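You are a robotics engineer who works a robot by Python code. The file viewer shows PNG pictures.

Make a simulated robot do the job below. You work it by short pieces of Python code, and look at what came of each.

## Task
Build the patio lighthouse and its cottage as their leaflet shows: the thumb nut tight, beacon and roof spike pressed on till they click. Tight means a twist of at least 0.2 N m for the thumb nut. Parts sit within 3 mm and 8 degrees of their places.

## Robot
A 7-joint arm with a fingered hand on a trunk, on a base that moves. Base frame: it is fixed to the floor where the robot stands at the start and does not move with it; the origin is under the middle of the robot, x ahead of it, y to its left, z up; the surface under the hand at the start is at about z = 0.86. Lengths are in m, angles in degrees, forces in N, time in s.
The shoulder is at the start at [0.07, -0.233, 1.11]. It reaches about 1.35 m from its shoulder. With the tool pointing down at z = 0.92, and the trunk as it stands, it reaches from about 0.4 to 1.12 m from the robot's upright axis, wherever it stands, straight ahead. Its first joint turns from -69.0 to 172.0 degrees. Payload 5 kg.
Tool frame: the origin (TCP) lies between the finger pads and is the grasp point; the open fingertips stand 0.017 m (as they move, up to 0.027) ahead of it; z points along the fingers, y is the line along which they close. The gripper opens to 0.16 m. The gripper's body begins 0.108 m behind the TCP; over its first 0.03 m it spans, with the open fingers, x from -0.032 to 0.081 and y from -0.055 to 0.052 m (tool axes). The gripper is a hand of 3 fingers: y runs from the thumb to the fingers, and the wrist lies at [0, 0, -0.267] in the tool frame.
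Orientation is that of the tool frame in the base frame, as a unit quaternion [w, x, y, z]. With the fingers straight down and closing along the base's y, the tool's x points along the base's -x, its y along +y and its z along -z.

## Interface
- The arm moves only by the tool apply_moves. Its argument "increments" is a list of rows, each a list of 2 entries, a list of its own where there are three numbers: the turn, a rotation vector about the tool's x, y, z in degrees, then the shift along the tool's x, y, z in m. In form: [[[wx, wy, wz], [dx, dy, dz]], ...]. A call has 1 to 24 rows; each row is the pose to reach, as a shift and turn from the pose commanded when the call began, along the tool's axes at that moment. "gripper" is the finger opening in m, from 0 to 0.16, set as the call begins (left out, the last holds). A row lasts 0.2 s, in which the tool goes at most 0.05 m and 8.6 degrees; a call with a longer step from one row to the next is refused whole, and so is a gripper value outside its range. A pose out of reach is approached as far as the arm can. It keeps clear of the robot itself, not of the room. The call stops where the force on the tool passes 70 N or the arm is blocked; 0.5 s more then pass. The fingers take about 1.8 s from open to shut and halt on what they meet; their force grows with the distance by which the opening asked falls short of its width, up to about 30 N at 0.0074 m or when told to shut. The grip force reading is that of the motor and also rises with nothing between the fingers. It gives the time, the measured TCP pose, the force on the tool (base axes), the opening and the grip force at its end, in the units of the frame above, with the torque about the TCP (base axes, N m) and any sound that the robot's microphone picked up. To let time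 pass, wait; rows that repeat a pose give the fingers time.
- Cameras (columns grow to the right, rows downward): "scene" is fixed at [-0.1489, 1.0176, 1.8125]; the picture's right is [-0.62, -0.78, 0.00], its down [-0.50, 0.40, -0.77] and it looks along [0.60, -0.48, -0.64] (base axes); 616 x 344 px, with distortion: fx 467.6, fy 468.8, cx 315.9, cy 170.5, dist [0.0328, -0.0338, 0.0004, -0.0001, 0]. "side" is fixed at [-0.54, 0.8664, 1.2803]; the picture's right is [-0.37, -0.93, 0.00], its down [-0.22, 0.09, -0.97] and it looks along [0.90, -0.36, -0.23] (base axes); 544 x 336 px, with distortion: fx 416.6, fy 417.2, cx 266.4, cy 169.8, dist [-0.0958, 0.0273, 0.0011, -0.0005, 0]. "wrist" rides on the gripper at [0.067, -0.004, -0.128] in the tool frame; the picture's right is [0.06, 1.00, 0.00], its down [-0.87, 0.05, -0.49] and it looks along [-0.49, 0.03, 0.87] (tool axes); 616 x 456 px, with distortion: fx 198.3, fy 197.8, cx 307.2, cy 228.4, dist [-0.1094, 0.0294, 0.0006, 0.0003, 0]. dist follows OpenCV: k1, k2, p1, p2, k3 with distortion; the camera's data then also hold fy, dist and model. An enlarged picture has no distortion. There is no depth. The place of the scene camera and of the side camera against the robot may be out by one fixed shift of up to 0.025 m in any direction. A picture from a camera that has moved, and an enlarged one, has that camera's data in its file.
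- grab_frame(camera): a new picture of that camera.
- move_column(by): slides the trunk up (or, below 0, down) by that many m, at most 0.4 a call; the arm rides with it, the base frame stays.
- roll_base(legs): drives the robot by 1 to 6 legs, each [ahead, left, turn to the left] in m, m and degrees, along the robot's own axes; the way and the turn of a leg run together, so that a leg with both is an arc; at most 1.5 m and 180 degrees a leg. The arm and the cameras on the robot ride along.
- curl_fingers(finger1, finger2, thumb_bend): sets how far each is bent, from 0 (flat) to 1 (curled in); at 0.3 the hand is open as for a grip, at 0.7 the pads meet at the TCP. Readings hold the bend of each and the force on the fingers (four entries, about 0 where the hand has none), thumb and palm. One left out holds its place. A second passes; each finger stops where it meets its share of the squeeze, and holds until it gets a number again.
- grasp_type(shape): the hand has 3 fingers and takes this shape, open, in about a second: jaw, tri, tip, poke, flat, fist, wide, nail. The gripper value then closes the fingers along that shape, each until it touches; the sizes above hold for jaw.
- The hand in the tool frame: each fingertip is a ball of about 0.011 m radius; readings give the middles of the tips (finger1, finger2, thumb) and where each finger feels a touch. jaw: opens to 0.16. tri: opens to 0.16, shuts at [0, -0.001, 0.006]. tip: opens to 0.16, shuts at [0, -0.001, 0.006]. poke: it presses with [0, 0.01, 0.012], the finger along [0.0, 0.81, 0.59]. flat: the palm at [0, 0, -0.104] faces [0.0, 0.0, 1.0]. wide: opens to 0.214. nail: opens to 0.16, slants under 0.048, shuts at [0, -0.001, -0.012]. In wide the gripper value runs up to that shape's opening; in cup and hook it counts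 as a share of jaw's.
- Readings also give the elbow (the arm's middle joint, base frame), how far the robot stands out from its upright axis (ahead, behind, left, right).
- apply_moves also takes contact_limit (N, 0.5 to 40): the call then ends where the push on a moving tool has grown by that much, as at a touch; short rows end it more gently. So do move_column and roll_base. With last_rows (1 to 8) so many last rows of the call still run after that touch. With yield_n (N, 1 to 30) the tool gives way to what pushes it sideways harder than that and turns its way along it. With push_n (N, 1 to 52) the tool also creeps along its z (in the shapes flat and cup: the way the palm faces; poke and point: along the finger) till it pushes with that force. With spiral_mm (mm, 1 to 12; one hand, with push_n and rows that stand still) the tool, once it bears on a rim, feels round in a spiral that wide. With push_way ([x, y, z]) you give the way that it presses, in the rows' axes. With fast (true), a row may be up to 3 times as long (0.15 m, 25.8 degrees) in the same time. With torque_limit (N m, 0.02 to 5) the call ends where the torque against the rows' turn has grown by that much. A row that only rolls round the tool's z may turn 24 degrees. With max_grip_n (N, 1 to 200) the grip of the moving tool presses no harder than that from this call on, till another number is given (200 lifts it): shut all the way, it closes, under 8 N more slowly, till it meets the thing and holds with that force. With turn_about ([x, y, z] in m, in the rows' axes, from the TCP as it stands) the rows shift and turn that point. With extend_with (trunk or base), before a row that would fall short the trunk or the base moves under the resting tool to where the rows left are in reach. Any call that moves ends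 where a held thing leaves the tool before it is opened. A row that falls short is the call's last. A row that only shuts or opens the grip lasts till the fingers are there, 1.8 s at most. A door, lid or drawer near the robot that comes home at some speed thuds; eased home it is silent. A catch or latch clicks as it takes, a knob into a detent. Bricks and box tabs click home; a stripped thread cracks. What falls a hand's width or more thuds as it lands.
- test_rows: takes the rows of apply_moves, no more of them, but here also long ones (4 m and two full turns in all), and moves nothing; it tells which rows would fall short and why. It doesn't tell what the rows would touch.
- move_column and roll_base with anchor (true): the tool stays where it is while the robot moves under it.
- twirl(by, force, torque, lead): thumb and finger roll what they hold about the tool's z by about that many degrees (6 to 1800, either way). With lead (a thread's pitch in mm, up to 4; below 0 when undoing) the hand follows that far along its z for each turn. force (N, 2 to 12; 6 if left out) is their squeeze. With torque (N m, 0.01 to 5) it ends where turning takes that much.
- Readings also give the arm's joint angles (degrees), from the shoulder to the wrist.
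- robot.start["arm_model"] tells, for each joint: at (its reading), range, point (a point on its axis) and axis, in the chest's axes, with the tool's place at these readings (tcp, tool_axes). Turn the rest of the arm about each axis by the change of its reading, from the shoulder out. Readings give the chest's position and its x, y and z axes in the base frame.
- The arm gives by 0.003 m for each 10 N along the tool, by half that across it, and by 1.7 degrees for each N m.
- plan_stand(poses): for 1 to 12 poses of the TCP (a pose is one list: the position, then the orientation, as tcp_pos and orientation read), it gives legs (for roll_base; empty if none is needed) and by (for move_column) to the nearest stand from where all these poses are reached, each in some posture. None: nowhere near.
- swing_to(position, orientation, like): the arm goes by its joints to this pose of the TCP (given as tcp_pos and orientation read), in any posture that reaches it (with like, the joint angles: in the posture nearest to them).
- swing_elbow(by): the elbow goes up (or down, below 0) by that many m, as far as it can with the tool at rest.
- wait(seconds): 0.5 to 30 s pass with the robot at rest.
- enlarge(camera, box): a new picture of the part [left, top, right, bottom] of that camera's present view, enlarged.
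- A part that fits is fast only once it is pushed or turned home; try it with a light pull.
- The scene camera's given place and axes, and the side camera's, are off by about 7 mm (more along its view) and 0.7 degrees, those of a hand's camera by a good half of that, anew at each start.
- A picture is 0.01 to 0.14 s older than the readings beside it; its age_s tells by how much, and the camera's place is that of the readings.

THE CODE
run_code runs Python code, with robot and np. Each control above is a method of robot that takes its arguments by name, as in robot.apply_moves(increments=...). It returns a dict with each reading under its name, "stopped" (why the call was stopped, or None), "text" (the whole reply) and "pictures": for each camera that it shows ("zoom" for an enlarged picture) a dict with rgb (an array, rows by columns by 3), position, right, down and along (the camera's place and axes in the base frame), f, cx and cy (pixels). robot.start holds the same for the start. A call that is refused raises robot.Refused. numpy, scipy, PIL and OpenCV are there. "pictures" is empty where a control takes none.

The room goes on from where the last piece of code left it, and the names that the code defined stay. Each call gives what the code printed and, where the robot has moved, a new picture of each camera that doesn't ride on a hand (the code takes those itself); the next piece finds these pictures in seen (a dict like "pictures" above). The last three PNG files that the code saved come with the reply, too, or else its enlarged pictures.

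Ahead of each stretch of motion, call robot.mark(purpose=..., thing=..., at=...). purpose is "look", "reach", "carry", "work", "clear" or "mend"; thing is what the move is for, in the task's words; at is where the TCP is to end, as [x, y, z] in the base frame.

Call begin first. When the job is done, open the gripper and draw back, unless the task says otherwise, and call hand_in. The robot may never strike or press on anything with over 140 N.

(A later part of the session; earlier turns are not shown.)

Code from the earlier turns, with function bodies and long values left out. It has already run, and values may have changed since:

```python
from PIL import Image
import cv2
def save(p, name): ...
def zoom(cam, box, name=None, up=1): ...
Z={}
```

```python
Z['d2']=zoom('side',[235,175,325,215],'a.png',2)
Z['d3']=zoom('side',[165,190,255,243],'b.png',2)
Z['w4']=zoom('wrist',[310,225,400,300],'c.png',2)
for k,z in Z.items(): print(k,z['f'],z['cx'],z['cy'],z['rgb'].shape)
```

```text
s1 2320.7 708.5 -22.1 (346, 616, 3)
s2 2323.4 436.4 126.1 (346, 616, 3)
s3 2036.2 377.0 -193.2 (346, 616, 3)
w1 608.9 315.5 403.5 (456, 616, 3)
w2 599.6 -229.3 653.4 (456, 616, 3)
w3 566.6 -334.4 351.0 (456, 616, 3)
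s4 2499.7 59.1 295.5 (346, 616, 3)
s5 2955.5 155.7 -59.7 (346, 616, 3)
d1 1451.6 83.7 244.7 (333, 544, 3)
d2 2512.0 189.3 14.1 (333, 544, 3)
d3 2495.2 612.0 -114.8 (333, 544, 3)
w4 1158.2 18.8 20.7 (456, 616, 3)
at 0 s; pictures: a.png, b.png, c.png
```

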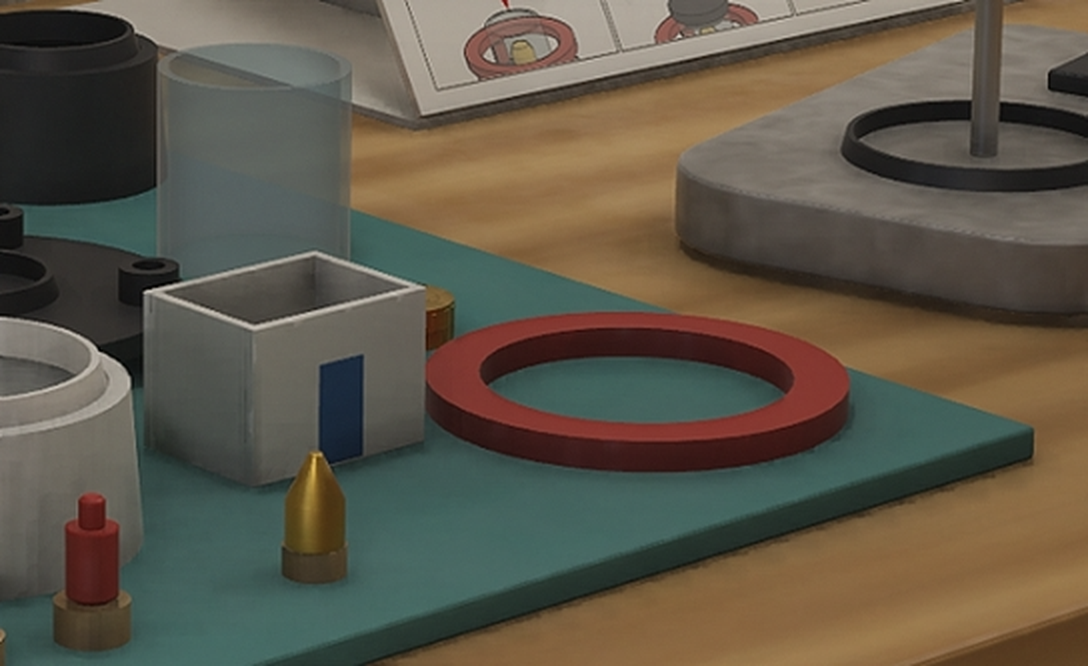

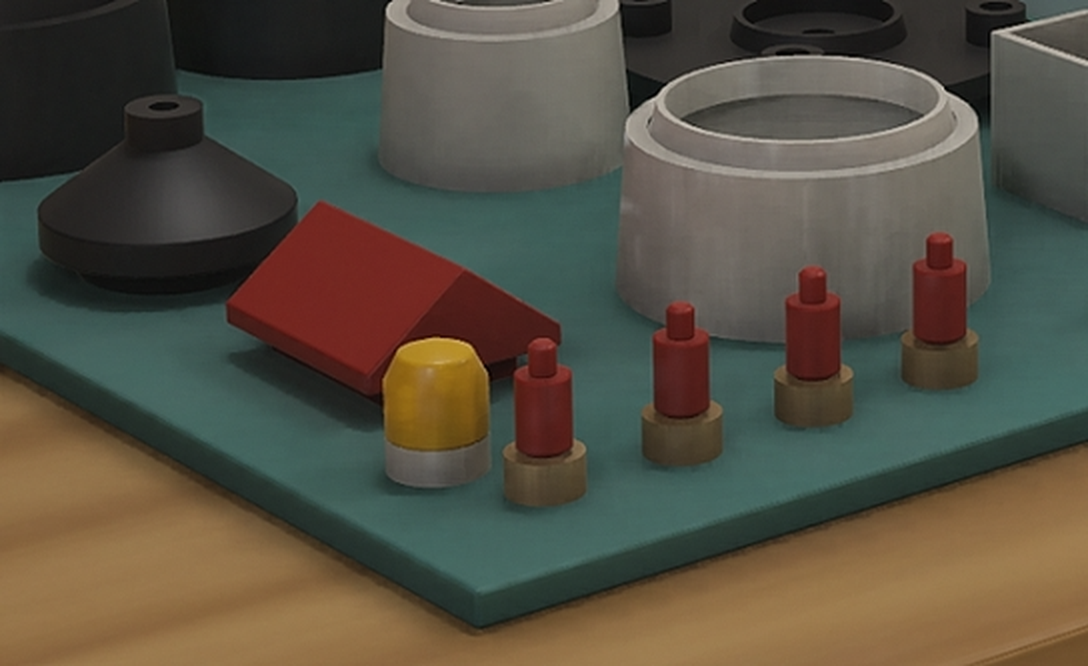

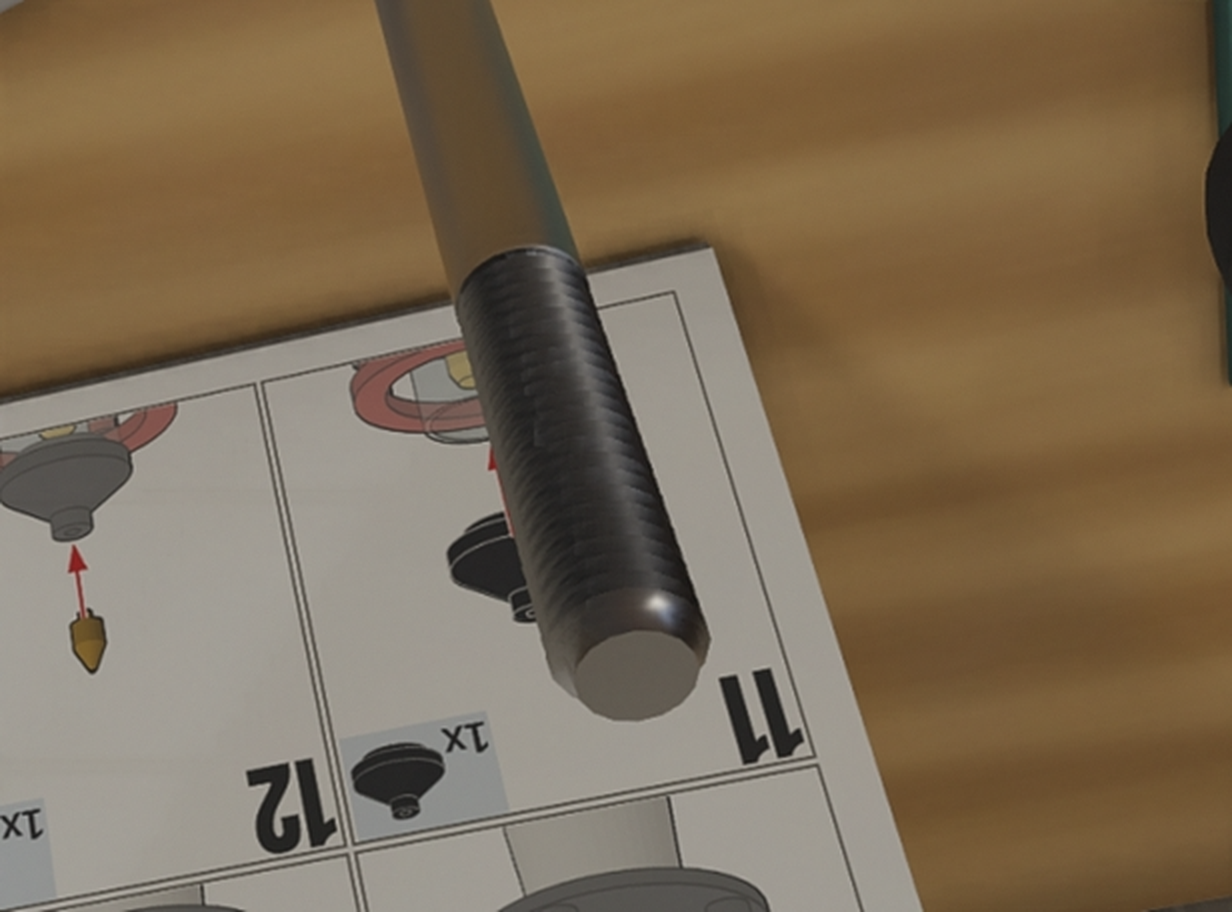

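```python
from scipy.spatial.transform import Rotation as Rot
from scipy.optimize import least_squares
np.set_printoptions(precision=4, suppress=True, linewidth=160)
def camname(k): return {'s':'scene','d':'side','w':'wrist'}[k[0]]
CAL={c:np.zeros(6) for c in ['scene','side','wrist']}
def campose(z,cam,cal=None):
    c=(cal or CAL)[cam]
    R=np.array([z['right'],z['down'],z['along']],float).T
    U,_,Vt=np.linalg.svd(R); R=U@Vt
    p=np.array(z['position'],float)+R@c[:3]
    R=R@Rot.from_rotvec(c[3:]).as_matrix()
    return p,R
def proj(z,cam,P,cal=None):
    p,R=campose(z,cam,cal)
    q=(np.atleast_2d(P)-p)@R
    x=q[:,0]/q[:,2]; y=q[:,1]/q[:,2]
    if 'dist' in z:
        k1,k2,p1,p2,k3=z['dist']; r2=x*x+y*y; d=1+k1*r2+k2*r2*r2+k3*r2**3
        x,y=x*d+2*p1*x*y+p2*(r2+2*x*x), y*d+p1*(r2+2*y*y)+2*p2*x*y
    return np.c_[z['f']*x+z['cx'], z.get('fy',z['f'])*y+z['cy']]
def ray(z,cam,u,v,cal=None):
    p,R=campose(z,cam,cal)
    if 'dist' in z:
        K=np.array([[z['f'],0,z['cx']],[0,z['fy'],z['cy']],[0,0,1]])
        x,y=cv2.undistortPoints(np.array([[[u,v]]],float),K,np.array(z['dist']))[0,0]
    else: x,y=(u-z['cx'])/z['f'],(v-z['cy'])/z['f']
    d=R@np.array([x,y,1]); return p,d/np.linalg.norm(d)
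def dn(u,v,up=2): return (u+.5)/up-.5,(v+.5)/up-.5
def onz(k,u,v,h,up=2):
    p,d=ray(Z[k],camname(k),*dn(u,v,up)); return p+d*(h-p[2])/d[2]
OBS=[]
def add(k,**kw):
    for n,(u,v) in kw.items(): OBS.append((k,n,*dn(u,v)))
add('s2',nut=(914,462),gA=(518,420),gB=(706,504),gC=(572,640),gD=(380,551),gO=(545,549),cBR=(897,533),cFR=(1021,588),cBL=(786,650))
add('s1',gA=(1063,124),gC=(1117,343),gD=(926,254),gO=(1090,253),roofh=(673,667),mBL=(16,600))
add('s5',nut=(364,149),gB=(98,201),cBR=(339,236),cFR=(500,307),cBL=(200,386),cFL=(363,459),mFR=(1108,259),cFLb=(361,588),door1=(416,444),door2=(451,406),spike=(517,679))
add('s3',roofh=(100,238),spike=(896,163),p1=(780,295),p2=(714,375),p3=(645,458),p4=(575,545),rr1=(445,425),rr2=(281,336),cFLb=(788,100))
add('s4',plBR=(618,162),plFR=(722,179),plFL=(690,264),rodb=(578,415))
add('w2',nut=(447,767),gB=(706,842),gC=(992,765),cFR=(838,363),cFL=(1145,266),cBL=(1076,502),cBR=(797,585),mFR=(117,105))
add('w3',nut=(187,191),gB=(430,262),gC=(702,189),gD=(633,425),gA=(389,485),gO=(507,340))
add('w1',plFL=(470,546),plBL=(535,640),plBR=(404,718),plFR=(336,631),rodb=(736,449))
add('w4',rodt=(637,675),leafL=(712,248))
add('d1',rodt=(539,44),rodb=(517,560),plFL=(611,520),plBL=(556,513),plBR=(596,496),plFR=(652,504),leafL=(192,540))
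add('d2',cBR=(316,251),cFR=(426,288),cBL=(144,291),cFL=(254,329),mFR=(1033,428),door1=(319,364),door2=(363,354),spike=(315,452),gB=(149,265),p1=(92,495),rodb=(984,152),cFLb=(253,486),leafL=(420,116))
add('d3',roofh=(164,105),p1=(939,236),p2=(812,269),p3=(680,305),p4=(542,341),rr1=(463,268),rr2=(321,201),gO=(817,32),gB=(995,7))
def tri(obs,cal=None):
    A=np.zeros((3,3));b=np.zeros(3)
    for k,u,v in obs:
        p,d=ray(Z[k],camname(k),u,v,cal); M=np.eye(3)-np.outer(d,d); A+=M;b+=M@p
    return np.linalg.solve(A,b)
def BA(verbose=True,extra=None):
    global L
    names=sorted({o[1] for o in OBS if len({(camname(p[0]),tuple(Z[p[0]]['position'])) for p in OBS if p[1]==o[1]})>1})
    P0=[tri([(k,u,v) for k,n,u,v in OBS if n==m]) for m in names]
    cams=['scene','side','wrist']
    x0=np.r_[np.concatenate([CAL[c] for c in cams]),np.zeros(3),np.ravel(P0)]
    obs=[o for o in OBS if o[1] in names]
    def res(x):
        cal={c:x[6*i:6*i+6] for i,c in enumerate(cams)}; sh=x[18:21]; P=dict(zip(names,x[21:].reshape(-1,3)))
        r=[]
        for k,n,u,v in obs: r+=list((proj(Z[k],camname(k),P[n],cal)[0]-[u,v])/0.7)
        for c,k in (('scene','s1'),('side','d1')):
            R=np.array([Z[k]['right'],Z[k]['down'],Z[k]['along']]).T
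            r+=list((cal[c][:3]-R.T@sh)/np.array([.004,.004,.007]))+list(cal[c][3:]/np.radians(.45))
        r+=list(cal['wrist'][:3]/.0025)+list(cal['wrist'][3:]/np.radians(.25))+list(sh/.012)
        if extra: r+=list(extra(P))
        return np.array(r)
    s=least_squares(res,x0,loss='soft_l1',f_scale=2,x_scale=0.001)
    for i,c in enumerate(cams): CAL[c]=s.x[6*i:6*i+6]
    L=dict(zip(names,s.x[21:].reshape(-1,3)))
    if verbose:
        for c in cams: print(c,CAL[c][:3]*1000,np.degrees(CAL[c][3:]))
        print('shift',s.x[18:21])
        r=res(s.x)[:2*len(obs)].reshape(-1,2)*.7
        print('rms',np.sqrt((r**2).mean()))
        for o,e in zip(obs,r):
            if np.abs(e).max()>1.5: print(o[:2],e)
        for n in names: print(n,L[n])
def extra(P):
    r=[]
    for grp in (['cBR','cFR','cBL','cFL'],['gA','gB','gC','gD'],['p1','p2','p3','p4'],['plBR','plFR','plFL','plBL'],['mFR','cFLb']):
        zz=np.array([P[g][2] for g in grp]); r+=list((zz-zz.mean())/.0003)
    r+=list((P['rodt'][:2]-P['rodb'][:2])/.0004)
    return r
BA(extra=extra)
```

```text
scene [-3.371   8.1849  8.022 ] [-0.1746 -0.0614 -0.8013]
side [-3.2323 13.29    7.2448] [-0.2852  0.3379 -0.6449]
wrist [-0.0664  0.1087 -0.4917] [-0.5867 -0.1337 -0.0281]
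shift [ 0.0033  0.0018 -0.0124]
rms 0.27467841253727654
cBL [0.571  0.4775 0.9128]
cBR [0.5893 0.4254 0.9129]
cFL [0.5324 0.4636 0.913 ]
cFLb [0.5331 0.4631 0.8733]
cFR [0.5508 0.4115 0.9128]
door1 [0.5389 0.444  0.9003]
door2 [0.5434 0.4308 0.9001]
gA [0.7072 0.4719 0.8962]
gB [0.645  0.4501 0.8962]
gC [0.6229 0.5121 0.8964]
gD [0.6853 0.5342 0.8962]
gO [0.6653 0.4921 0.8875]
leafL [0.8544 0.2866 0.8699]
mFR [0.5097 0.2638 0.873 ]
nut [0.6323 0.3836 0.8846]
p1 [0.4513 0.5316 0.9057]
p2 [0.4396 0.5645 0.9056]
p3 [0.4281 0.5972 0.9055]
p4 [0.4161 0.6299 0.9057]
plBL [0.7474 0.1258 0.8974]
plBR [0.7747 0.0872 0.8973]
plFL [0.7207 0.1074 0.8975]
plFR [0.7479 0.0684 0.8974]
rodb [0.6915 0.1789 0.8904]
rodt [0.6916 0.1789 1.1457]
roofh [0.5829 0.6767 0.9119]
rr1 [0.4728 0.633  0.9031]
rr2 [0.5271 0.6521 0.9034]
spike [0.4725 0.471  0.9022]
at 0 s; pictures: none, as the robot has not moved
```

```python
from scipy.ndimage import map_coordinates, gaussian_filter
def circ(c,r,n=72,a0=0,a1=360):
    a=np.radians(np.linspace(a0,a1,n)); return np.c_[c[0]+r*np.cos(a),c[1]+r*np.sin(a),np.full(n,c[2])]
def overlay(k,curves,name,up=2,crop=None):
    z=Z[k]; im=cv2.resize(z['rgb'],None,fx=up,fy=up,interpolation=cv2.INTER_LANCZOS4).copy()
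    for i,C in enumerate(curves):
        uv=(proj(z,camname(k),C)+.5)*up-.5
        for u,v in uv:
            if abs(u)<1e4 and abs(v)<1e4: cv2.circle(im,(int(round(u*16)),int(round(v*16))),16,[(0,255,0),(255,255,0),(0,255,255),(255,0,255)][i%4],-1,cv2.LINE_AA,4)
    if crop: im=im[crop[1]:crop[3],crop[0]:crop[2]]
    Image.fromarray(im).save(name)
def fitcirc_pts(k,pts,h):
    P=np.array([onz(k,u,v,h) for u,v in pts])[:,:2]
    A=np.c_[2*P,np.ones(len(P))]; s=np.linalg.lstsq(A,(P**2).sum(1),rcond=None)[0]
    return s[:2],np.sqrt(s[2]+s[0]**2+s[1]**2)
# rough: lip inner circle
Z['d4']=zoom('side',[145,163,235,215],'a.png',2)
Z['d5']=zoom('side',[195,160,285,210],'b.png',2)
for nm,k,pts in [('B1','s1',[(234,445),(365,329),(495,405),(355,517)]),('B2','s1',[(452,193),(565,110),(657,168),(550,247)]),('W3','s1',[(794,377),(872,318),(940,365),(862,421)]),
   ('W2','s2',[(214,290),(305,230),(388,278),(297,337)]),('B3','s2',[(379,116),(455,70),(525,108),(448,156)]),('W1','s3',[(498,140),(607,55),(712,132),(604,216)])]:
    print(nm,fitcirc_pts(k,pts,0.917))
```

```text
B1 (array([0.7027, 0.6985]), np.float64(0.03455230107110656))
B2 (array([0.7555, 0.6107]), np.float64(0.028499231223467737))
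W3 (array([0.6382, 0.5825]), np.float64(0.019528573464637166))
W2 (array([0.7762, 0.5008]), np.float64(0.02497626822968773))
B3 (array([0.8168, 0.4198]), np.float64(0.021966974623892827))
W1 (array([0.5234, 0.5404]), np.float64(0.03176375383102156))
at 0 s; pictures: a.png, b.png
```

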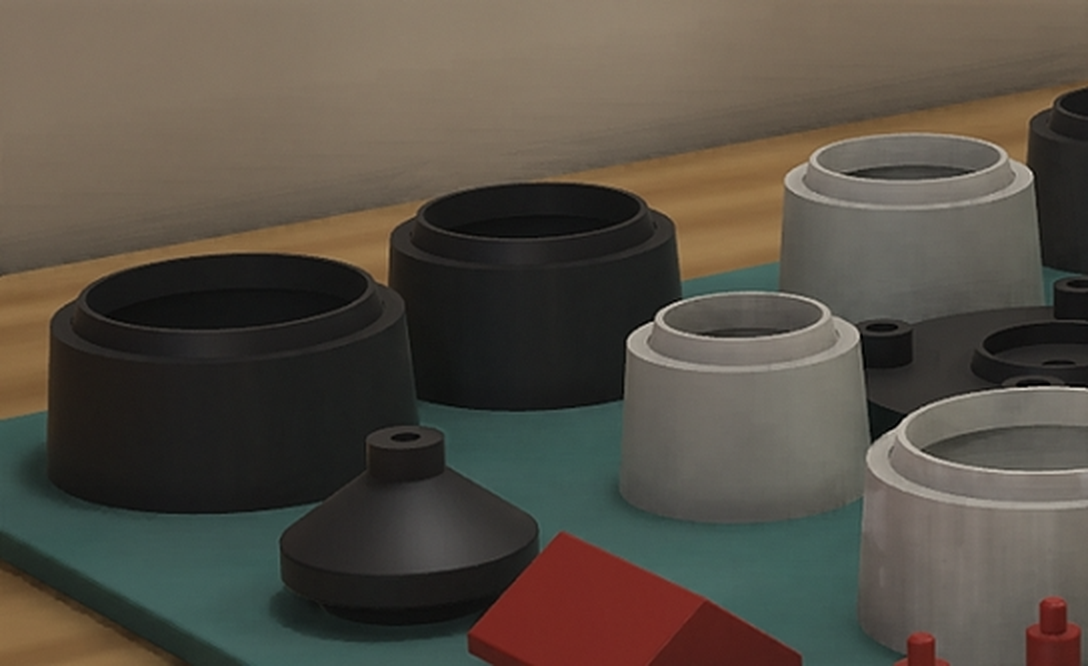

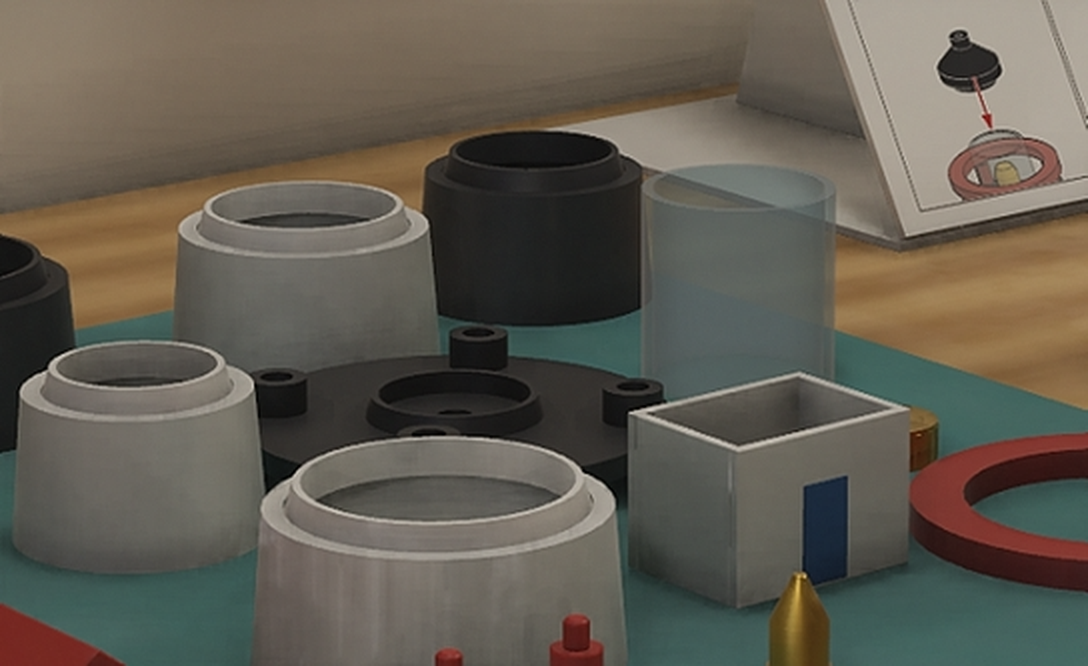

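```python
def fit3(obs,c0,r0,fixz=None,fixc=None):
    # obs: list of (k,[(u,v)...]) on one horizontal circle; 2x coords
    def res(x):
        c=x[:2] if fixc is None else np.array(fixc); h=x[2] if fixz is None else fixz; r=[]
        for k,pts in obs:
            C=proj(Z[k],camname(k),circ([*c,h],x[3],1441))
            for u,v in pts:
                q=np.array(dn(u,v)); d=np.linalg.norm(C-q,axis=1); i=min(d.argmin(),1439)
                t=C[i+1]-C[i]; t/=np.linalg.norm(t); e=q-C[i]; r.append(t[0]*e[1]-t[1]*e[0])
        return np.r_[r,(x-np.r_[c0,r0])*1.0]
    s=least_squares(res,np.r_[c0,r0],x_scale=.001,diff_step=1e-5)
    x=s.x.copy()
    if fixz is not None: x[2]=fixz
    if fixc is not None: x[:2]=fixc
    return x, round(float(np.sqrt((s.fun[:-4]**2).mean())),2)
D={
'B1':([('s1',[(234,445),(365,329),(495,405),(355,517)]),('d4',[(85,298),(228,256),(368,288),(226,329)])],[.7027,.6985]),
'B2':([('s1',[(452,193),(565,110),(657,168),(550,247)]),('d4',[(423,214),(532,185),(642,207),(532,237)])],[.7555,.6107]),
'W3':([('s1',[(794,377),(872,318),(940,365),(862,421)]),('d4',[(662,317),(742,295),(824,314),(742,337)]),('d5',[(55,366),(136,344),(218,363),(136,386)])],[.6382,.5825]),
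'W2':([('s2',[(214,290),(305,230),(388,278),(297,337)]),('d4',[(816,159),(909,136),(1001,155),(909,178)]),('d5',[(211,207),(304,184),(396,204),(304,227)])],[.7762,.5008]),
'B3':([('s2',[(379,116),(455,70),(525,108),(448,156)]),('d5',[(455,151),(533,133),(612,148),(533,167)])],[.8168,.4198]),
'W1':([('s3',[(498,140),(607,55),(712,132),(604,216)]),('d3',[(664,101),(802,58),(941,97),(802,139)]),('d5',[(299,481),(437,439),(576,478),(437,520)])],[.5234,.5404])}
RG={}
for n,(o,c) in D.items():
    RG[n]=fit3(o,[*c,.917],.03); print(n,RG[n])
ZM=0.8731
# shoulders and bottoms
print('W1 sh',fit3([('s3',[(467,165),(604,254),(744,160)]),('d3',[(626,130),(802,177),(979,125)])],[.5234,.5404,.911],.04,fixc=RG['W1'][0][:2]))
print('W1 bot',fit3([('s3',[(464,250),(604,348),(752,240)]),('d3',[(617,285),(770,339),(990,280)])],[.5234,.5404,.873],.04,fixc=RG['W1'][0][:2]))
print('B1 sh',fit3([('s1',[(198,465),(350,557),(529,425)]),('d4',[(50,325),(228,364),(405,305)])],[.7,.7,.911],.04,fixc=RG['B1'][0][:2]))
print('B1 bot',fit3([('s1',[(360,661),(557,515),(215,590)]),('d4',[(48,470),(210,513)])],[.7,.7,.873],.04,fixc=RG['B1'][0][:2]))
print('W3 sh',fit3([('s1',[(761,395),(860,463),(975,372)]),('d4',[(626,345),(742,373),(861,338)])],[.7,.7,.911],.03,fixc=RG['W3'][0][:2]))
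print('W3 bot',fit3([('s1',[(764,497),(872,568),(994,475)]),('d4',[(620,487),(742,522)]),('d5',[(14,537),(136,573)])],[.7,.7,.873],.03,fixc=RG['W3'][0][:2]))
print('glass top',fit3([('s2',[(624,222),(716,163),(804,217),(712,277)]),('d5',[(642,186),(740,163),(836,186),(740,209)]),('d2',[(158,68),(255,43),(352,66),(255,89)])],[.745,.39,.925],.025))
print('rail out',fit3([('s5',[(444,265),(680,110),(919,280),(690,438)]),('d2',[(427,375),(637,311),(849,378),(637,441)]),('w2',[(525,102),(688,290),(360,678),(194,500)])],[.55,.33,.881],.055))
print('rail in',fit3([('s5',[(507,262),(680,150),(857,277),(690,393)]),('d2',[(481,374),(637,328),(795,378),(637,423)]),('w2',[(495,191),(618,330),(365,614),(254,470)])],[.55,.33,.881],.04))
print('base ring top outer',fit3([('s4',[(443,402),(578,319),(714,408),(578,483)]),('d1',[(437,553),(517,532),(598,553),(517,573)])],[.69,.179,.895],.04,fixc=L['rodb'][:2]))
print('nut top',fit3([('s5',[(305,152),(364,111),(423,152),(364,191)]),('w2',[(464,709),(502,748),(428,823),(393,786)])],[.63,.38,.885],.013))
print('gal top',fit3([('s2',[(348,555),(560,419),(744,548)]),('w3',[(625,123),(736,235),(415,522),(298,405)])],[.665,.492,.8875],.055,fixc=L['gO'][:2],fixz=L['gO'][2]))
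print('gal ring top out',fit3([('s2',[(469,537),(546,485),(623,536),(546,589)]),('d5',[(372,397),(454,370),(537,396),(454,422)])],[.665,.492,.8935],.02,fixc=L['gO'][:2]))
print('roof rim',fit3([('s3',[(7,300),(110,371),(212,292)]),('d3',[(39,212),(165,250),(298,205)])],[.583,.677,.885],.03,fixc=L['roofh'][:2]))
```

```text
B1 (array([0.7026, 0.6989, 0.917 , 0.0345]), 0.87)
B2 (array([0.7557, 0.6107, 0.9168, 0.0287]), 0.48)
W3 (array([0.6385, 0.5825, 0.9167, 0.0198]), 0.52)
W2 (array([0.7759, 0.5009, 0.9173, 0.0254]), 0.67)
B3 (array([0.8165, 0.4201, 0.9173, 0.0224]), 0.7)
W1 (array([0.5235, 0.5404, 0.9168, 0.0317]), 0.49)
W1 sh (array([0.5235, 0.5404, 0.911 , 0.041 ]), 0.36)
W1 bot (array([0.5235, 0.5404, 0.8733, 0.0435]), 0.61)
B1 sh (array([0.7026, 0.6989, 0.9109, 0.0434]), 0.92)
B1 bot (array([0.7026, 0.6989, 0.8738, 0.0463]), 0.75)
W3 sh (array([0.6385, 0.5825, 0.9104, 0.0289]), 0.3)
W3 bot (array([0.6385, 0.5825, 0.8729, 0.0315]), 0.59)
glass top (array([0.7151, 0.3945, 0.9283, 0.0266]), 0.28)
rail out (array([0.56  , 0.3497, 0.8816, 0.0535]), 0.4)
rail in (array([0.56  , 0.3496, 0.8814, 0.0396]), 0.28)
base ring top outer (array([0.6915, 0.1789, 0.8957, 0.0402]), 0.73)
nut top (array([0.6323, 0.3839, 0.8841, 0.0135]), 0.28)
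gal top (array([0.6653, 0.4921, 0.8875, 0.0564]), 0.58)
gal ring top out (array([0.6653, 0.4921, 0.8923, 0.0217]), 0.81)
roof rim (array([0.5829, 0.6767, 0.8868, 0.0296]), 0.83)
at 0 s; pictures: none, as the robot has not moved
```

```python
AM=robot.start['arm_model']
def q2R(q): return Rot.from_quat([q[1],q[2],q[3],q[0]]).as_matrix()
def R2q(R):
    x,y,z,w=Rot.from_matrix(R).as_quat(); return [float(w),float(x),float(y),float(z)]
R0=np.diag([-1.,1,-1])
def ori(phi=0,tilt=0,roll=0):
    # heading phi (deg), tool z leaned toward heading by tilt
    return Rot.from_euler('z',phi,degrees=True).as_matrix()@Rot.from_euler('y',-tilt,degrees=True).as_matrix()@Rot.from_euler('x',roll,degrees=True).as_matrix()@R0
print(ori(0,30))
ST={'r':robot.start}
def cur():
    r=ST['r']; return np.array(r['tcp_pos'],float), q2R(r['orientation'])
def torows(poses,ref=None):
    p0,Rr=ref or cur(); rows=[]
    for p,R in poses:
        rows.append([[float(a) for a in np.degrees(Rot.from_matrix(Rr.T@R).as_rotvec())],[float(a) for a in Rr.T@(np.array(p)-p0)]])
    return rows
def FK(q,chest=None):
    T=np.eye(4); pts=[]
    for i in range(7):
        ax=np.array(AM['axis'][i]);ax=ax/np.linalg.norm(ax); pt=np.array(AM['point'][i])
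        pts.append((T@np.r_[pt,1])[:3])
        R=Rot.from_rotvec(ax*np.radians(q[i]-AM['at'][i])).as_matrix(); M=np.eye(4);M[:3,:3]=R;M[:3,3]=pt-R@pt; T=T@M
    c=np.array(chest if chest is not None else ST['r']['chest position'])
    return c+(T@np.r_[AM['tcp'],1])[:3], T[:3,:3]@np.array(AM['tool_axes']).T, np.array(pts)+c
lo,hi=np.array(AM['range']).T
def IK(p,R,q0=None,chest=None):
    q0=np.clip(np.array(q0 if q0 is not None else ST['r']['joint angles'],float),lo+.5,hi-.5)
    def res(q):
        a,B,_=FK(q,chest); return np.r_[(a-p)*1000,np.degrees(Rot.from_matrix(B.T@R).as_rotvec())*3,(q-q0)*.003, 0.3*((q-(lo+hi)/2)/((hi-lo)/2))**6]
    s=least_squares(res,q0,bounds=(lo,hi)); return s.x,np.abs(s.fun[:6]).max()
ROD=np.array([0.6915,0.1789])
for nm,p in [('B1',[.7026,.6989,.895]),('B3',[.8165,.42,.895]),('W1',[.5235,.5404,.895]),('base',[*ROD,.912]),('top',[*ROD,1.19])]:
    for phi in (-20,20,60,100):
        q,e=IK(np.array(p),ori(phi,30)); print(nm,phi,q.round(0),round(e,2),FK(q)[2][3].round(2))
t=robot.test_rows(increments=torows([([.6,.15,1.2],ori(0,5)),([.62,.5,1.1],ori(-10,25)),([.7026,.6989,.895],ori(-15,30))])); print(t['text'])
```

```text
[[-0.866  0.     0.5  ]
 [ 0.     1.     0.   ]
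 [-0.5    0.    -0.866]]
B1 -20 [ 94. -23. -87.  70. -60. -25.  95.] 117.92 [0.57 0.02 1.15]
B1 20 [ 92. -23. -87.  69. -55. -25.  57.] 70.51 [0.57 0.02 1.13]
B1 60 [ 95. -23. -89.  64. -50.  -9.  24.] 37.12 [0.57 0.02 1.15]
B1 100 [ 98. -23. -96.  58. -43.  16.  -7.] 36.68 [0.57 0.02 1.18]
B3 -20 [106. -23. -99.  61. -84.  -9. 102.] 18.49 [0.55 0.02 1.25]
B3 20 [ 112.  -15. -107.   75.  -64.   -2.   73.] 0.0 [ 0.57 -0.05  1.3 ]
B3 60 [ 110.   -6. -107.   78.  -48.    9.   32.] 0.0 [ 0.6  -0.14  1.29]
B3 100 [ 109.   -8. -113.   66.  -40.   37.   -7.] 0.0 [ 0.59 -0.12  1.28]
W1 -20 [109. -23. -90.  90. -77.  -6. 129.] 58.58 [0.54 0.02 1.28]
W1 20 [107. -23. -90.  93. -76. -14.  94.] 29.31 [0.55 0.02 1.26]
W1 60 [112. -19. -96.  95. -58.  -5.  58.] 0.0 [ 0.55 -0.01  1.3 ]
W1 100 [110. -14. -99.  90. -45.  14.  14.] 0.0 [ 0.58 -0.06  1.29]
base -20 [ 130.   -8. -116.  107.  -69.    7.  130.] 0.0 [ 0.5  -0.12  1.45]
base 20 [ 121.    8. -109.  116.  -62.   -8.   89.] 0.0 [ 0.55 -0.27  1.4 ]
base 60 [ 112.   20. -103.  115.  -52.   -1.   38.] 0.0 [ 0.57 -0.39  1.31]
base 100 [ 111.   21. -105.  105.  -46.   23.   -6.] 0.0 [ 0.57 -0.4   1.29]
top -20 [ 150.   -4. -114.   97.  -71.   31.  114.] 0.0 [ 0.36 -0.15  1.59]
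top 20 [ 141.   11. -103.  106.  -65.   18.   81.] 0.0 [ 0.43 -0.3   1.54]
top 60 [131.  20. -96. 105. -58.  24.  39.] 0.0 [ 0.48 -0.39  1.47]
top 100 [ 129.   20. -101.   95.  -52.   46.   -2.] 0.0 [ 0.49 -0.39  1.45]
would fall short: row 2, 3 (row 2: the arm would meet the robot's body; short by 0.137 m and 9.0 degrees; no clear posture reaches the last pose from here; it does with the base 0.0 m ahead and 0.3 to the left and the trunk moved by 0.3; with extend_with the robot looks for a place from which the rows are in reach)
fingertips at the last pose, as now bent (base frame): [[0.717, 0.789, 0.882], [0.742, 0.782, 0.897], [0.681, 0.61, 0.891]]
at 0 s; pictures: scene, side
```

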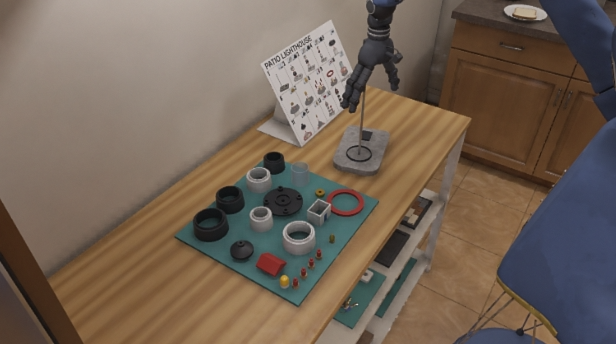

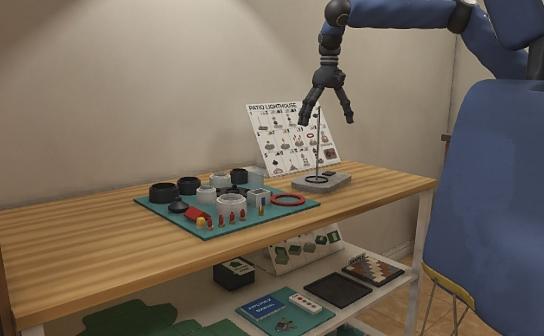

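```python
def IKs(p,R,stand,q0=None):
    x,y,h,dz=stand; Rz=Rot.from_euler('z',h,degrees=True).as_matrix()
    pl=Rz.T@(np.array(p)-[x,y,0]); q,e=IK(pl,Rz.T@R,q0 if q0 is not None else [90,15,-70,90,-40,20,60],chest=[0.005,-0.005,1.11+dz])
    el=Rz@FK(q,[0.005,-0.005,1.11+dz])[2][3]+[x,y,0]
    return q,e,el
PO=[('B1',[.7026,.6989,.895],ori(-15,30)),('B1b',[.7026,.6989,.895],ori(100,30)),('B3',[.8165,.42,.895],ori(20,30)),('W1',[.5235,.5404,.895],ori(60,30)),('base',[*ROD,.912],ori(20,30)),('top',[*ROD,1.19],ori(20,30)),
    ('topv',[*ROD,1.28],ori(20,0)),('beac',[.42,.655,.89],ori(20,0)),('roof',[.583,.677,.89],ori(20,0)),('cot',[.748,.097,.92],ori(-30,0))]
for stand in [(0,0,45,.2),(-.05,.12,40,.2),(-.05,.12,40,.3),(-.1,.2,30,.25)]:
    print(stand)
    for n,p,R in PO:
        q,e,el=IKs(p,R,stand); print('  ',n,q.round(0),round(e,1),el.round(2))
print(robot.plan_stand(poses=[[*p,*R2q(R)] for n,p,R in PO])['text'])
for k,u,v in [('a',470,118),('a',320,340)]:
    p,d=ray(robot.start['pictures']['scene'],'scene',u,v); print(p+d*(0.866-p[2])/d[2])
```

```text
(0, 0, 45, 0.2)
   B1 [  98.   -9. -130.   53.  -77.    5.  121.] 0.0 [0.53 0.35 1.37]
   B1b [  90.   25. -105.   77.  -46.    5.   -1.] 0.0 [0.73 0.11 1.31]
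   B3 [  98.   38. -115.  102.  -69.  -27.   88.] 0.0 [ 0.77 -0.02  1.37]
   W1 [  95.   25. -109.  116.  -64.  -32.   72.] 0.0 [0.73 0.11 1.35]
   base [ 109.   54. -128.  137.  -75.  -37.  106.] 0.0 [ 0.77 -0.19  1.41]
   top [ 148.   52. -131.  139.  -78.   -2.  103.] 0.0 [ 0.67 -0.27  1.61]
   topv [ 154.   47. -136.  117.  -79.   38.   81.] 0.0 [ 0.64 -0.26  1.66]
   beac [ 100.    1. -113.   85.  -68.   12.  109.] 0.0 [0.59 0.29 1.4 ]
   roof [  99.    5. -116.   69.  -69.   17.   91.] 0.0 [0.62 0.27 1.38]
   cot [ 112.   68. -122.  120.  -76.    1.  125.] 0.0 [ 0.74 -0.32  1.38]
(-0.05, 0.12, 40, 0.2)
   B1 [ 102.   -1. -128.   70.  -75.   -0.  125.] 0.0 [0.55 0.37 1.41]
   B1b [  90.   31. -104.   84.  -47.    5.   -5.] 0.0 [0.7  0.11 1.31]
   B3 [  95.   46. -110.  106.  -67.  -30.   77.] 0.0 [ 0.72 -0.04  1.34]
   W1 [  92.   34. -107.  124.  -63.  -34.   63.] 0.0 [0.71 0.07 1.32]
   base [  99.   71. -113.  136.  -73.  -38.   82.] 0.0 [ 0.65 -0.28  1.33]
   top [ 152.   65. -133.  138.  -81.   -3.   86.] 0.0 [ 0.59 -0.3   1.53]
   topv [ 158.   51. -143.  115.  -82.   37.   67.] 0.0 [ 0.55 -0.24  1.65]
   beac [ 101.    8. -113.   98.  -67.    8.  109.] 0.0 [0.61 0.3  1.41]
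   roof [ 100.   12. -115.   82.  -68.   13.   90.] 0.0 [0.63 0.27 1.39]
   cot [ 113.   74. -123.  115.  -78.    2.  110.] 0.0 [ 0.64 -0.3   1.37]
(-0.05, 0.12, 40, 0.3)
   B1 [  92.   -1. -125.   64.  -75.   -8.  122.] 0.0 [0.56 0.38 1.41]
   B1b [  84.   29. -106.   79.  -41.    3.   -9.] 0.0 [0.7  0.12 1.35]
   B3 [  83.   46. -104.  101.  -62.  -37.   70.] 0.0 [ 0.71 -0.05  1.35]
   W1 [  80.   35. -104.  118.  -58.  -42.   53.] 0.0 [0.71 0.06 1.32]
   base [  75.   72. -100.  131.  -64.  -48.   71.] 0.0 [ 0.65 -0.28  1.35]
   top [ 137.   68. -130.  140.  -79.  -16.   88.] 0.0 [ 0.62 -0.29  1.57]
   topv [ 149.   57. -138.  120.  -80.   27.   72.] 0.0 [ 0.6  -0.24  1.68]
   beac [  92.    8. -113.   93.  -67.    1.  105.] 0.0 [0.61 0.31 1.42]
   roof [  91.   11. -114.   77.  -67.    6.   87.] 0.0 [0.63 0.28 1.41]
   cot [  92.   73. -111.  112.  -73.   -6.  107.] 0.0 [ 0.64 -0.3   1.41]
(-0.1, 0.2, 30, 0.25)
   B1 [  96.   -4. -124.   67.  -74.   -8.  118.] 0.0 [0.53 0.37 1.4 ]
   B1b [  88.   24. -107.   77.  -43.   10.  -13.] 0.0 [0.63 0.12 1.34]
   B3 [  87.   42. -103.   98.  -61.  -31.   61.] 0.0 [ 0.63 -0.06  1.33]
   W1 [  84.   35. -102.  120.  -57.  -35.   45.] 0.0 [0.64 0.01 1.3 ]
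   base [ 80.  70. -97. 126. -63. -39.  58.] 0.0 [ 0.53 -0.31  1.32]
   top [ 134.   67. -122.  132.  -77.  -10.   72.] 0.0 [ 0.5  -0.31  1.52]
   topv [ 147.   49. -138.  109.  -79.   32.   58.] 0.0 [ 0.48 -0.2   1.67]
   beac [  97.    6. -113.   97.  -67.    4.  101.] 0.0 [0.57 0.29 1.42]
   roof [  96.    7. -115.   79.  -67.   10.   82.] 0.0 [0.58 0.28 1.4 ]
   cot [ 102.   65. -117.  104.  -73.    1.   98.] 0.0 [ 0.56 -0.26  1.4 ]
legs: [[0.0, 0.225, 0.0], [0.0, 0.0, 15.0]]
by: 0.0
[ 0.6279 -0.306   0.866 ]
[0.2751 0.6668 0.866 ]
at 0 s; pictures: scene, side
```

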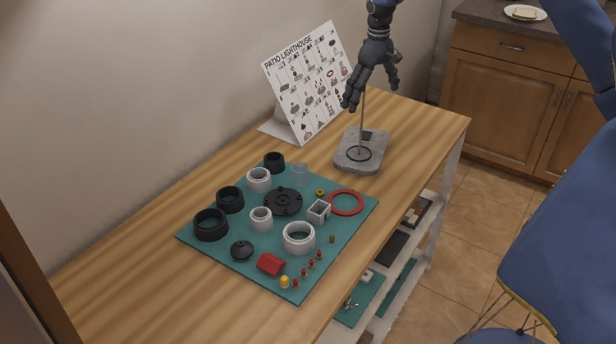

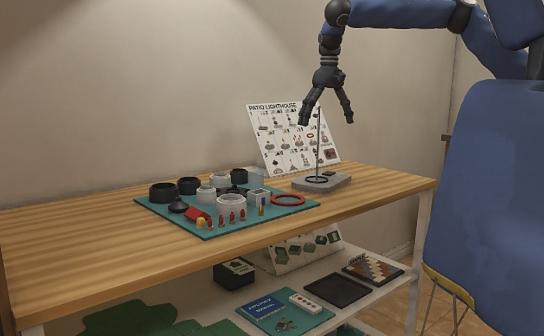

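```python
def show(r,extra=''):
    ST['r']=r
    p,R=cur(); 
    print(f"t={r['clock']} stop={r['stopped']} p={p} zax={R[:,2]} yaw={np.degrees(np.arctan2(-R[0,1],R[1,1])):.1f} F={r['wrist_force']} T={r['wrist_torque']} gap={r['finger_gap']} gf={r['grasp_force']} ff={r['finger forces']} j={r['joint angles']}")
    known=['clock','tcp_pos','orientation','wrist_force','wrist_torque','finger_gap','grasp_force','shape','bend','finger forces','fingertips','joint angles','elbow','trunk travel','robot x','stands out','chest']
    for l in r['text'].split('\n'):
        if not any(l.startswith(k) for k in known): print('   >',l)
    return r
robot.mark(purpose='reach',thing='largest black tower ring',at=[0.7026,0.6989,0.895])
r=show(robot.move_column(by=0.25)); print(r['text'])
def wz(key,P,half,name=None,cam='wrist',up=2):
    # zoom round a world point; half = half width in source pixels
    g=robot.grab_frame(camera=cam)['pictures'][cam]
    u,v=proj(g,cam,np.array(P,float))[0]; H,W=g['rgb'].shape[:2]; hv=half*H/W
    u=np.clip(u,half,W-half); v=np.clip(v,hv,H-hv)
    Z[key]=zoom(cam,[float(u-half),float(v-hv),float(u+half),float(v+hv)],name,up); Z[key]['tcp']=cur(); return Z[key]
wz('w5',[.62,.42,.89],62,'a.png'); wz('w6',[.72,.15,.89],55,'b.png')
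```

```text
t=3.5 stop=None p=[0.6784 0.1514 1.3465] zax=[-0.002  0.002 -1.   ] yaw=-0.0 F=[0.8, 0.3, 0.1] T=[-0.04, 0.01, 0.02] gap=0.1599 gf=0.0 ff=[0.0, 0.1, 0.0, 0.1, 0.1, 0.0] j=[128.4, 6.1, -99.7, 91.7, -83.7, 37.8, 84.4]
clock: 3.5
tcp_pos: [0.6784, 0.1514, 1.3465]
orientation: [-0.001, 0.0, 1.0, 0.001]
wrist_force: [0.8, 0.3, 0.1]
wrist_torque: [-0.04, 0.01, 0.02]
finger_gap: 0.1599
grasp_force: 0.0
shape: jaw
bend: [0.3, 0.3, 0.3]
finger forces: [0.0, 0.1, 0.0, 0.1, 0.1, 0.0]
fingertips: [[0.0153, 0.0899, 0.0069], [-0.0149, 0.0903, 0.0071], [-0.0001, -0.0914, 0.0043]]
joint angles: [128.4, 6.1, -99.7, 91.7, -83.7, 37.8, 84.4]
elbow: [0.5182, -0.2572, 1.7022]
trunk travel left (down, up): [-0.75, 0.19]
robot x, y, heading: [-0.0014, 0.0035, 0.3]
stands out: [0.735, 0.28, 0.28, 0.332]
chest position: [0.0064, -0.0027, 1.3594]
chest axes: [[1.0, -0.0004, -0.0046], [0.0004, 1.0, 0.0015], [0.0046, -0.0015, 1.0]]
at 4 s; pictures: scene, side, a.png, b.png
```

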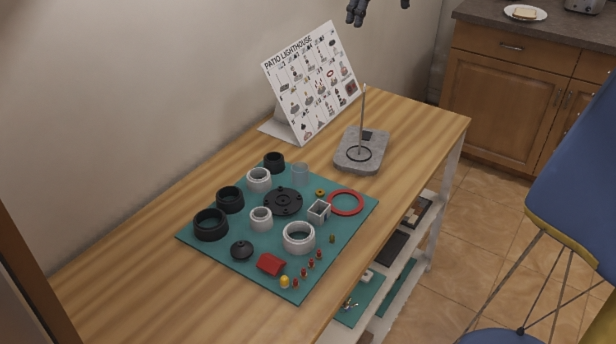

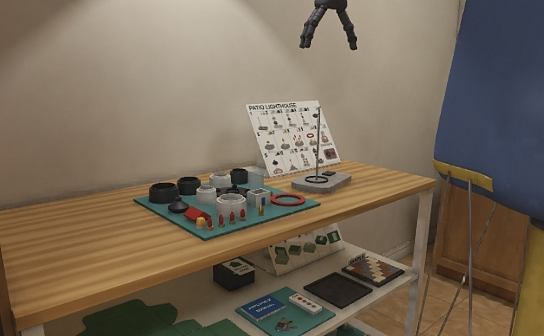

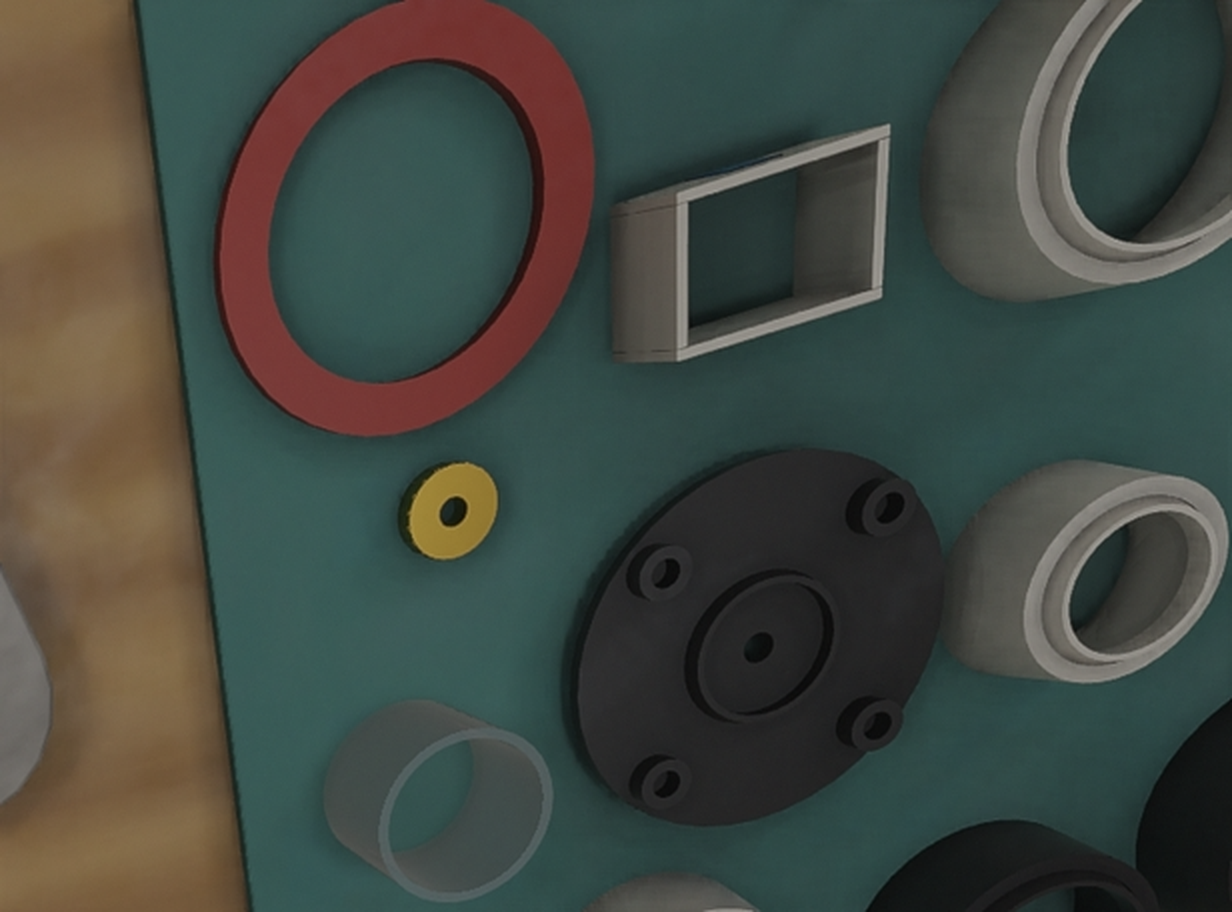

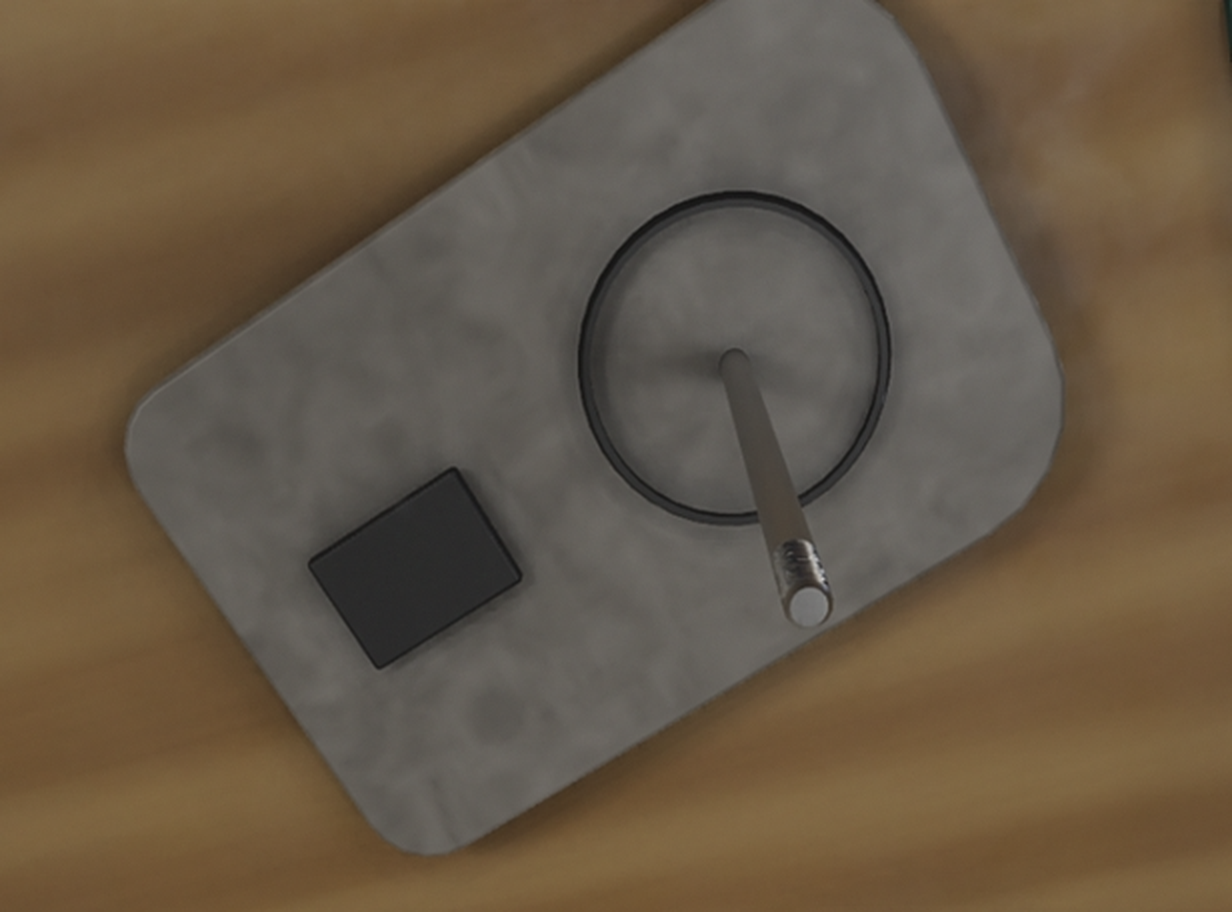

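```python
add('w5',nut=(453,512),gB=(666,573),gC=(889,508),gD=(878,722),gA=(667,784),gO=(758,647),cFR=(677,194),cFL=(890,124),cBL=(881,297),cBR=(678,361))
add('w6',plFL=(455,469),plBL=(522,578),plBR=(380,668),plFR=(310,566),rodb=(734,363),rodt=(809,606))
zoom('scene',[318,72,368,118],'c.png',2)
r=show(robot.roll_base(legs=[[-0.048,0.212,30]])); print(r['robot x, y, heading'],r['elbow'])
wz('w7',[.47,.58,.89],75,'a.png'); wz('w8',[.64,.46,.89],62,'b.png')
```

```text
t=5.6 stop=None p=[0.4079 0.6645 1.3463] zax=[-0.0063  0.0004 -1.    ] yaw=30.5 F=[-0.7, -0.5, 0.0] T=[0.03, 0.01, -0.03] gap=0.16 gf=0.0 ff=[0.0, 0.1, 0.0, 0.0, 0.0, 0.1] j=[128.4, 6.2, -99.7, 91.7, -83.8, 37.9, 84.3]
[-0.1024, 0.1947, 30.2] [0.472, 0.2345, 1.7012]
at 6 s; pictures: scene, side, c.png, a.png, b.png
```

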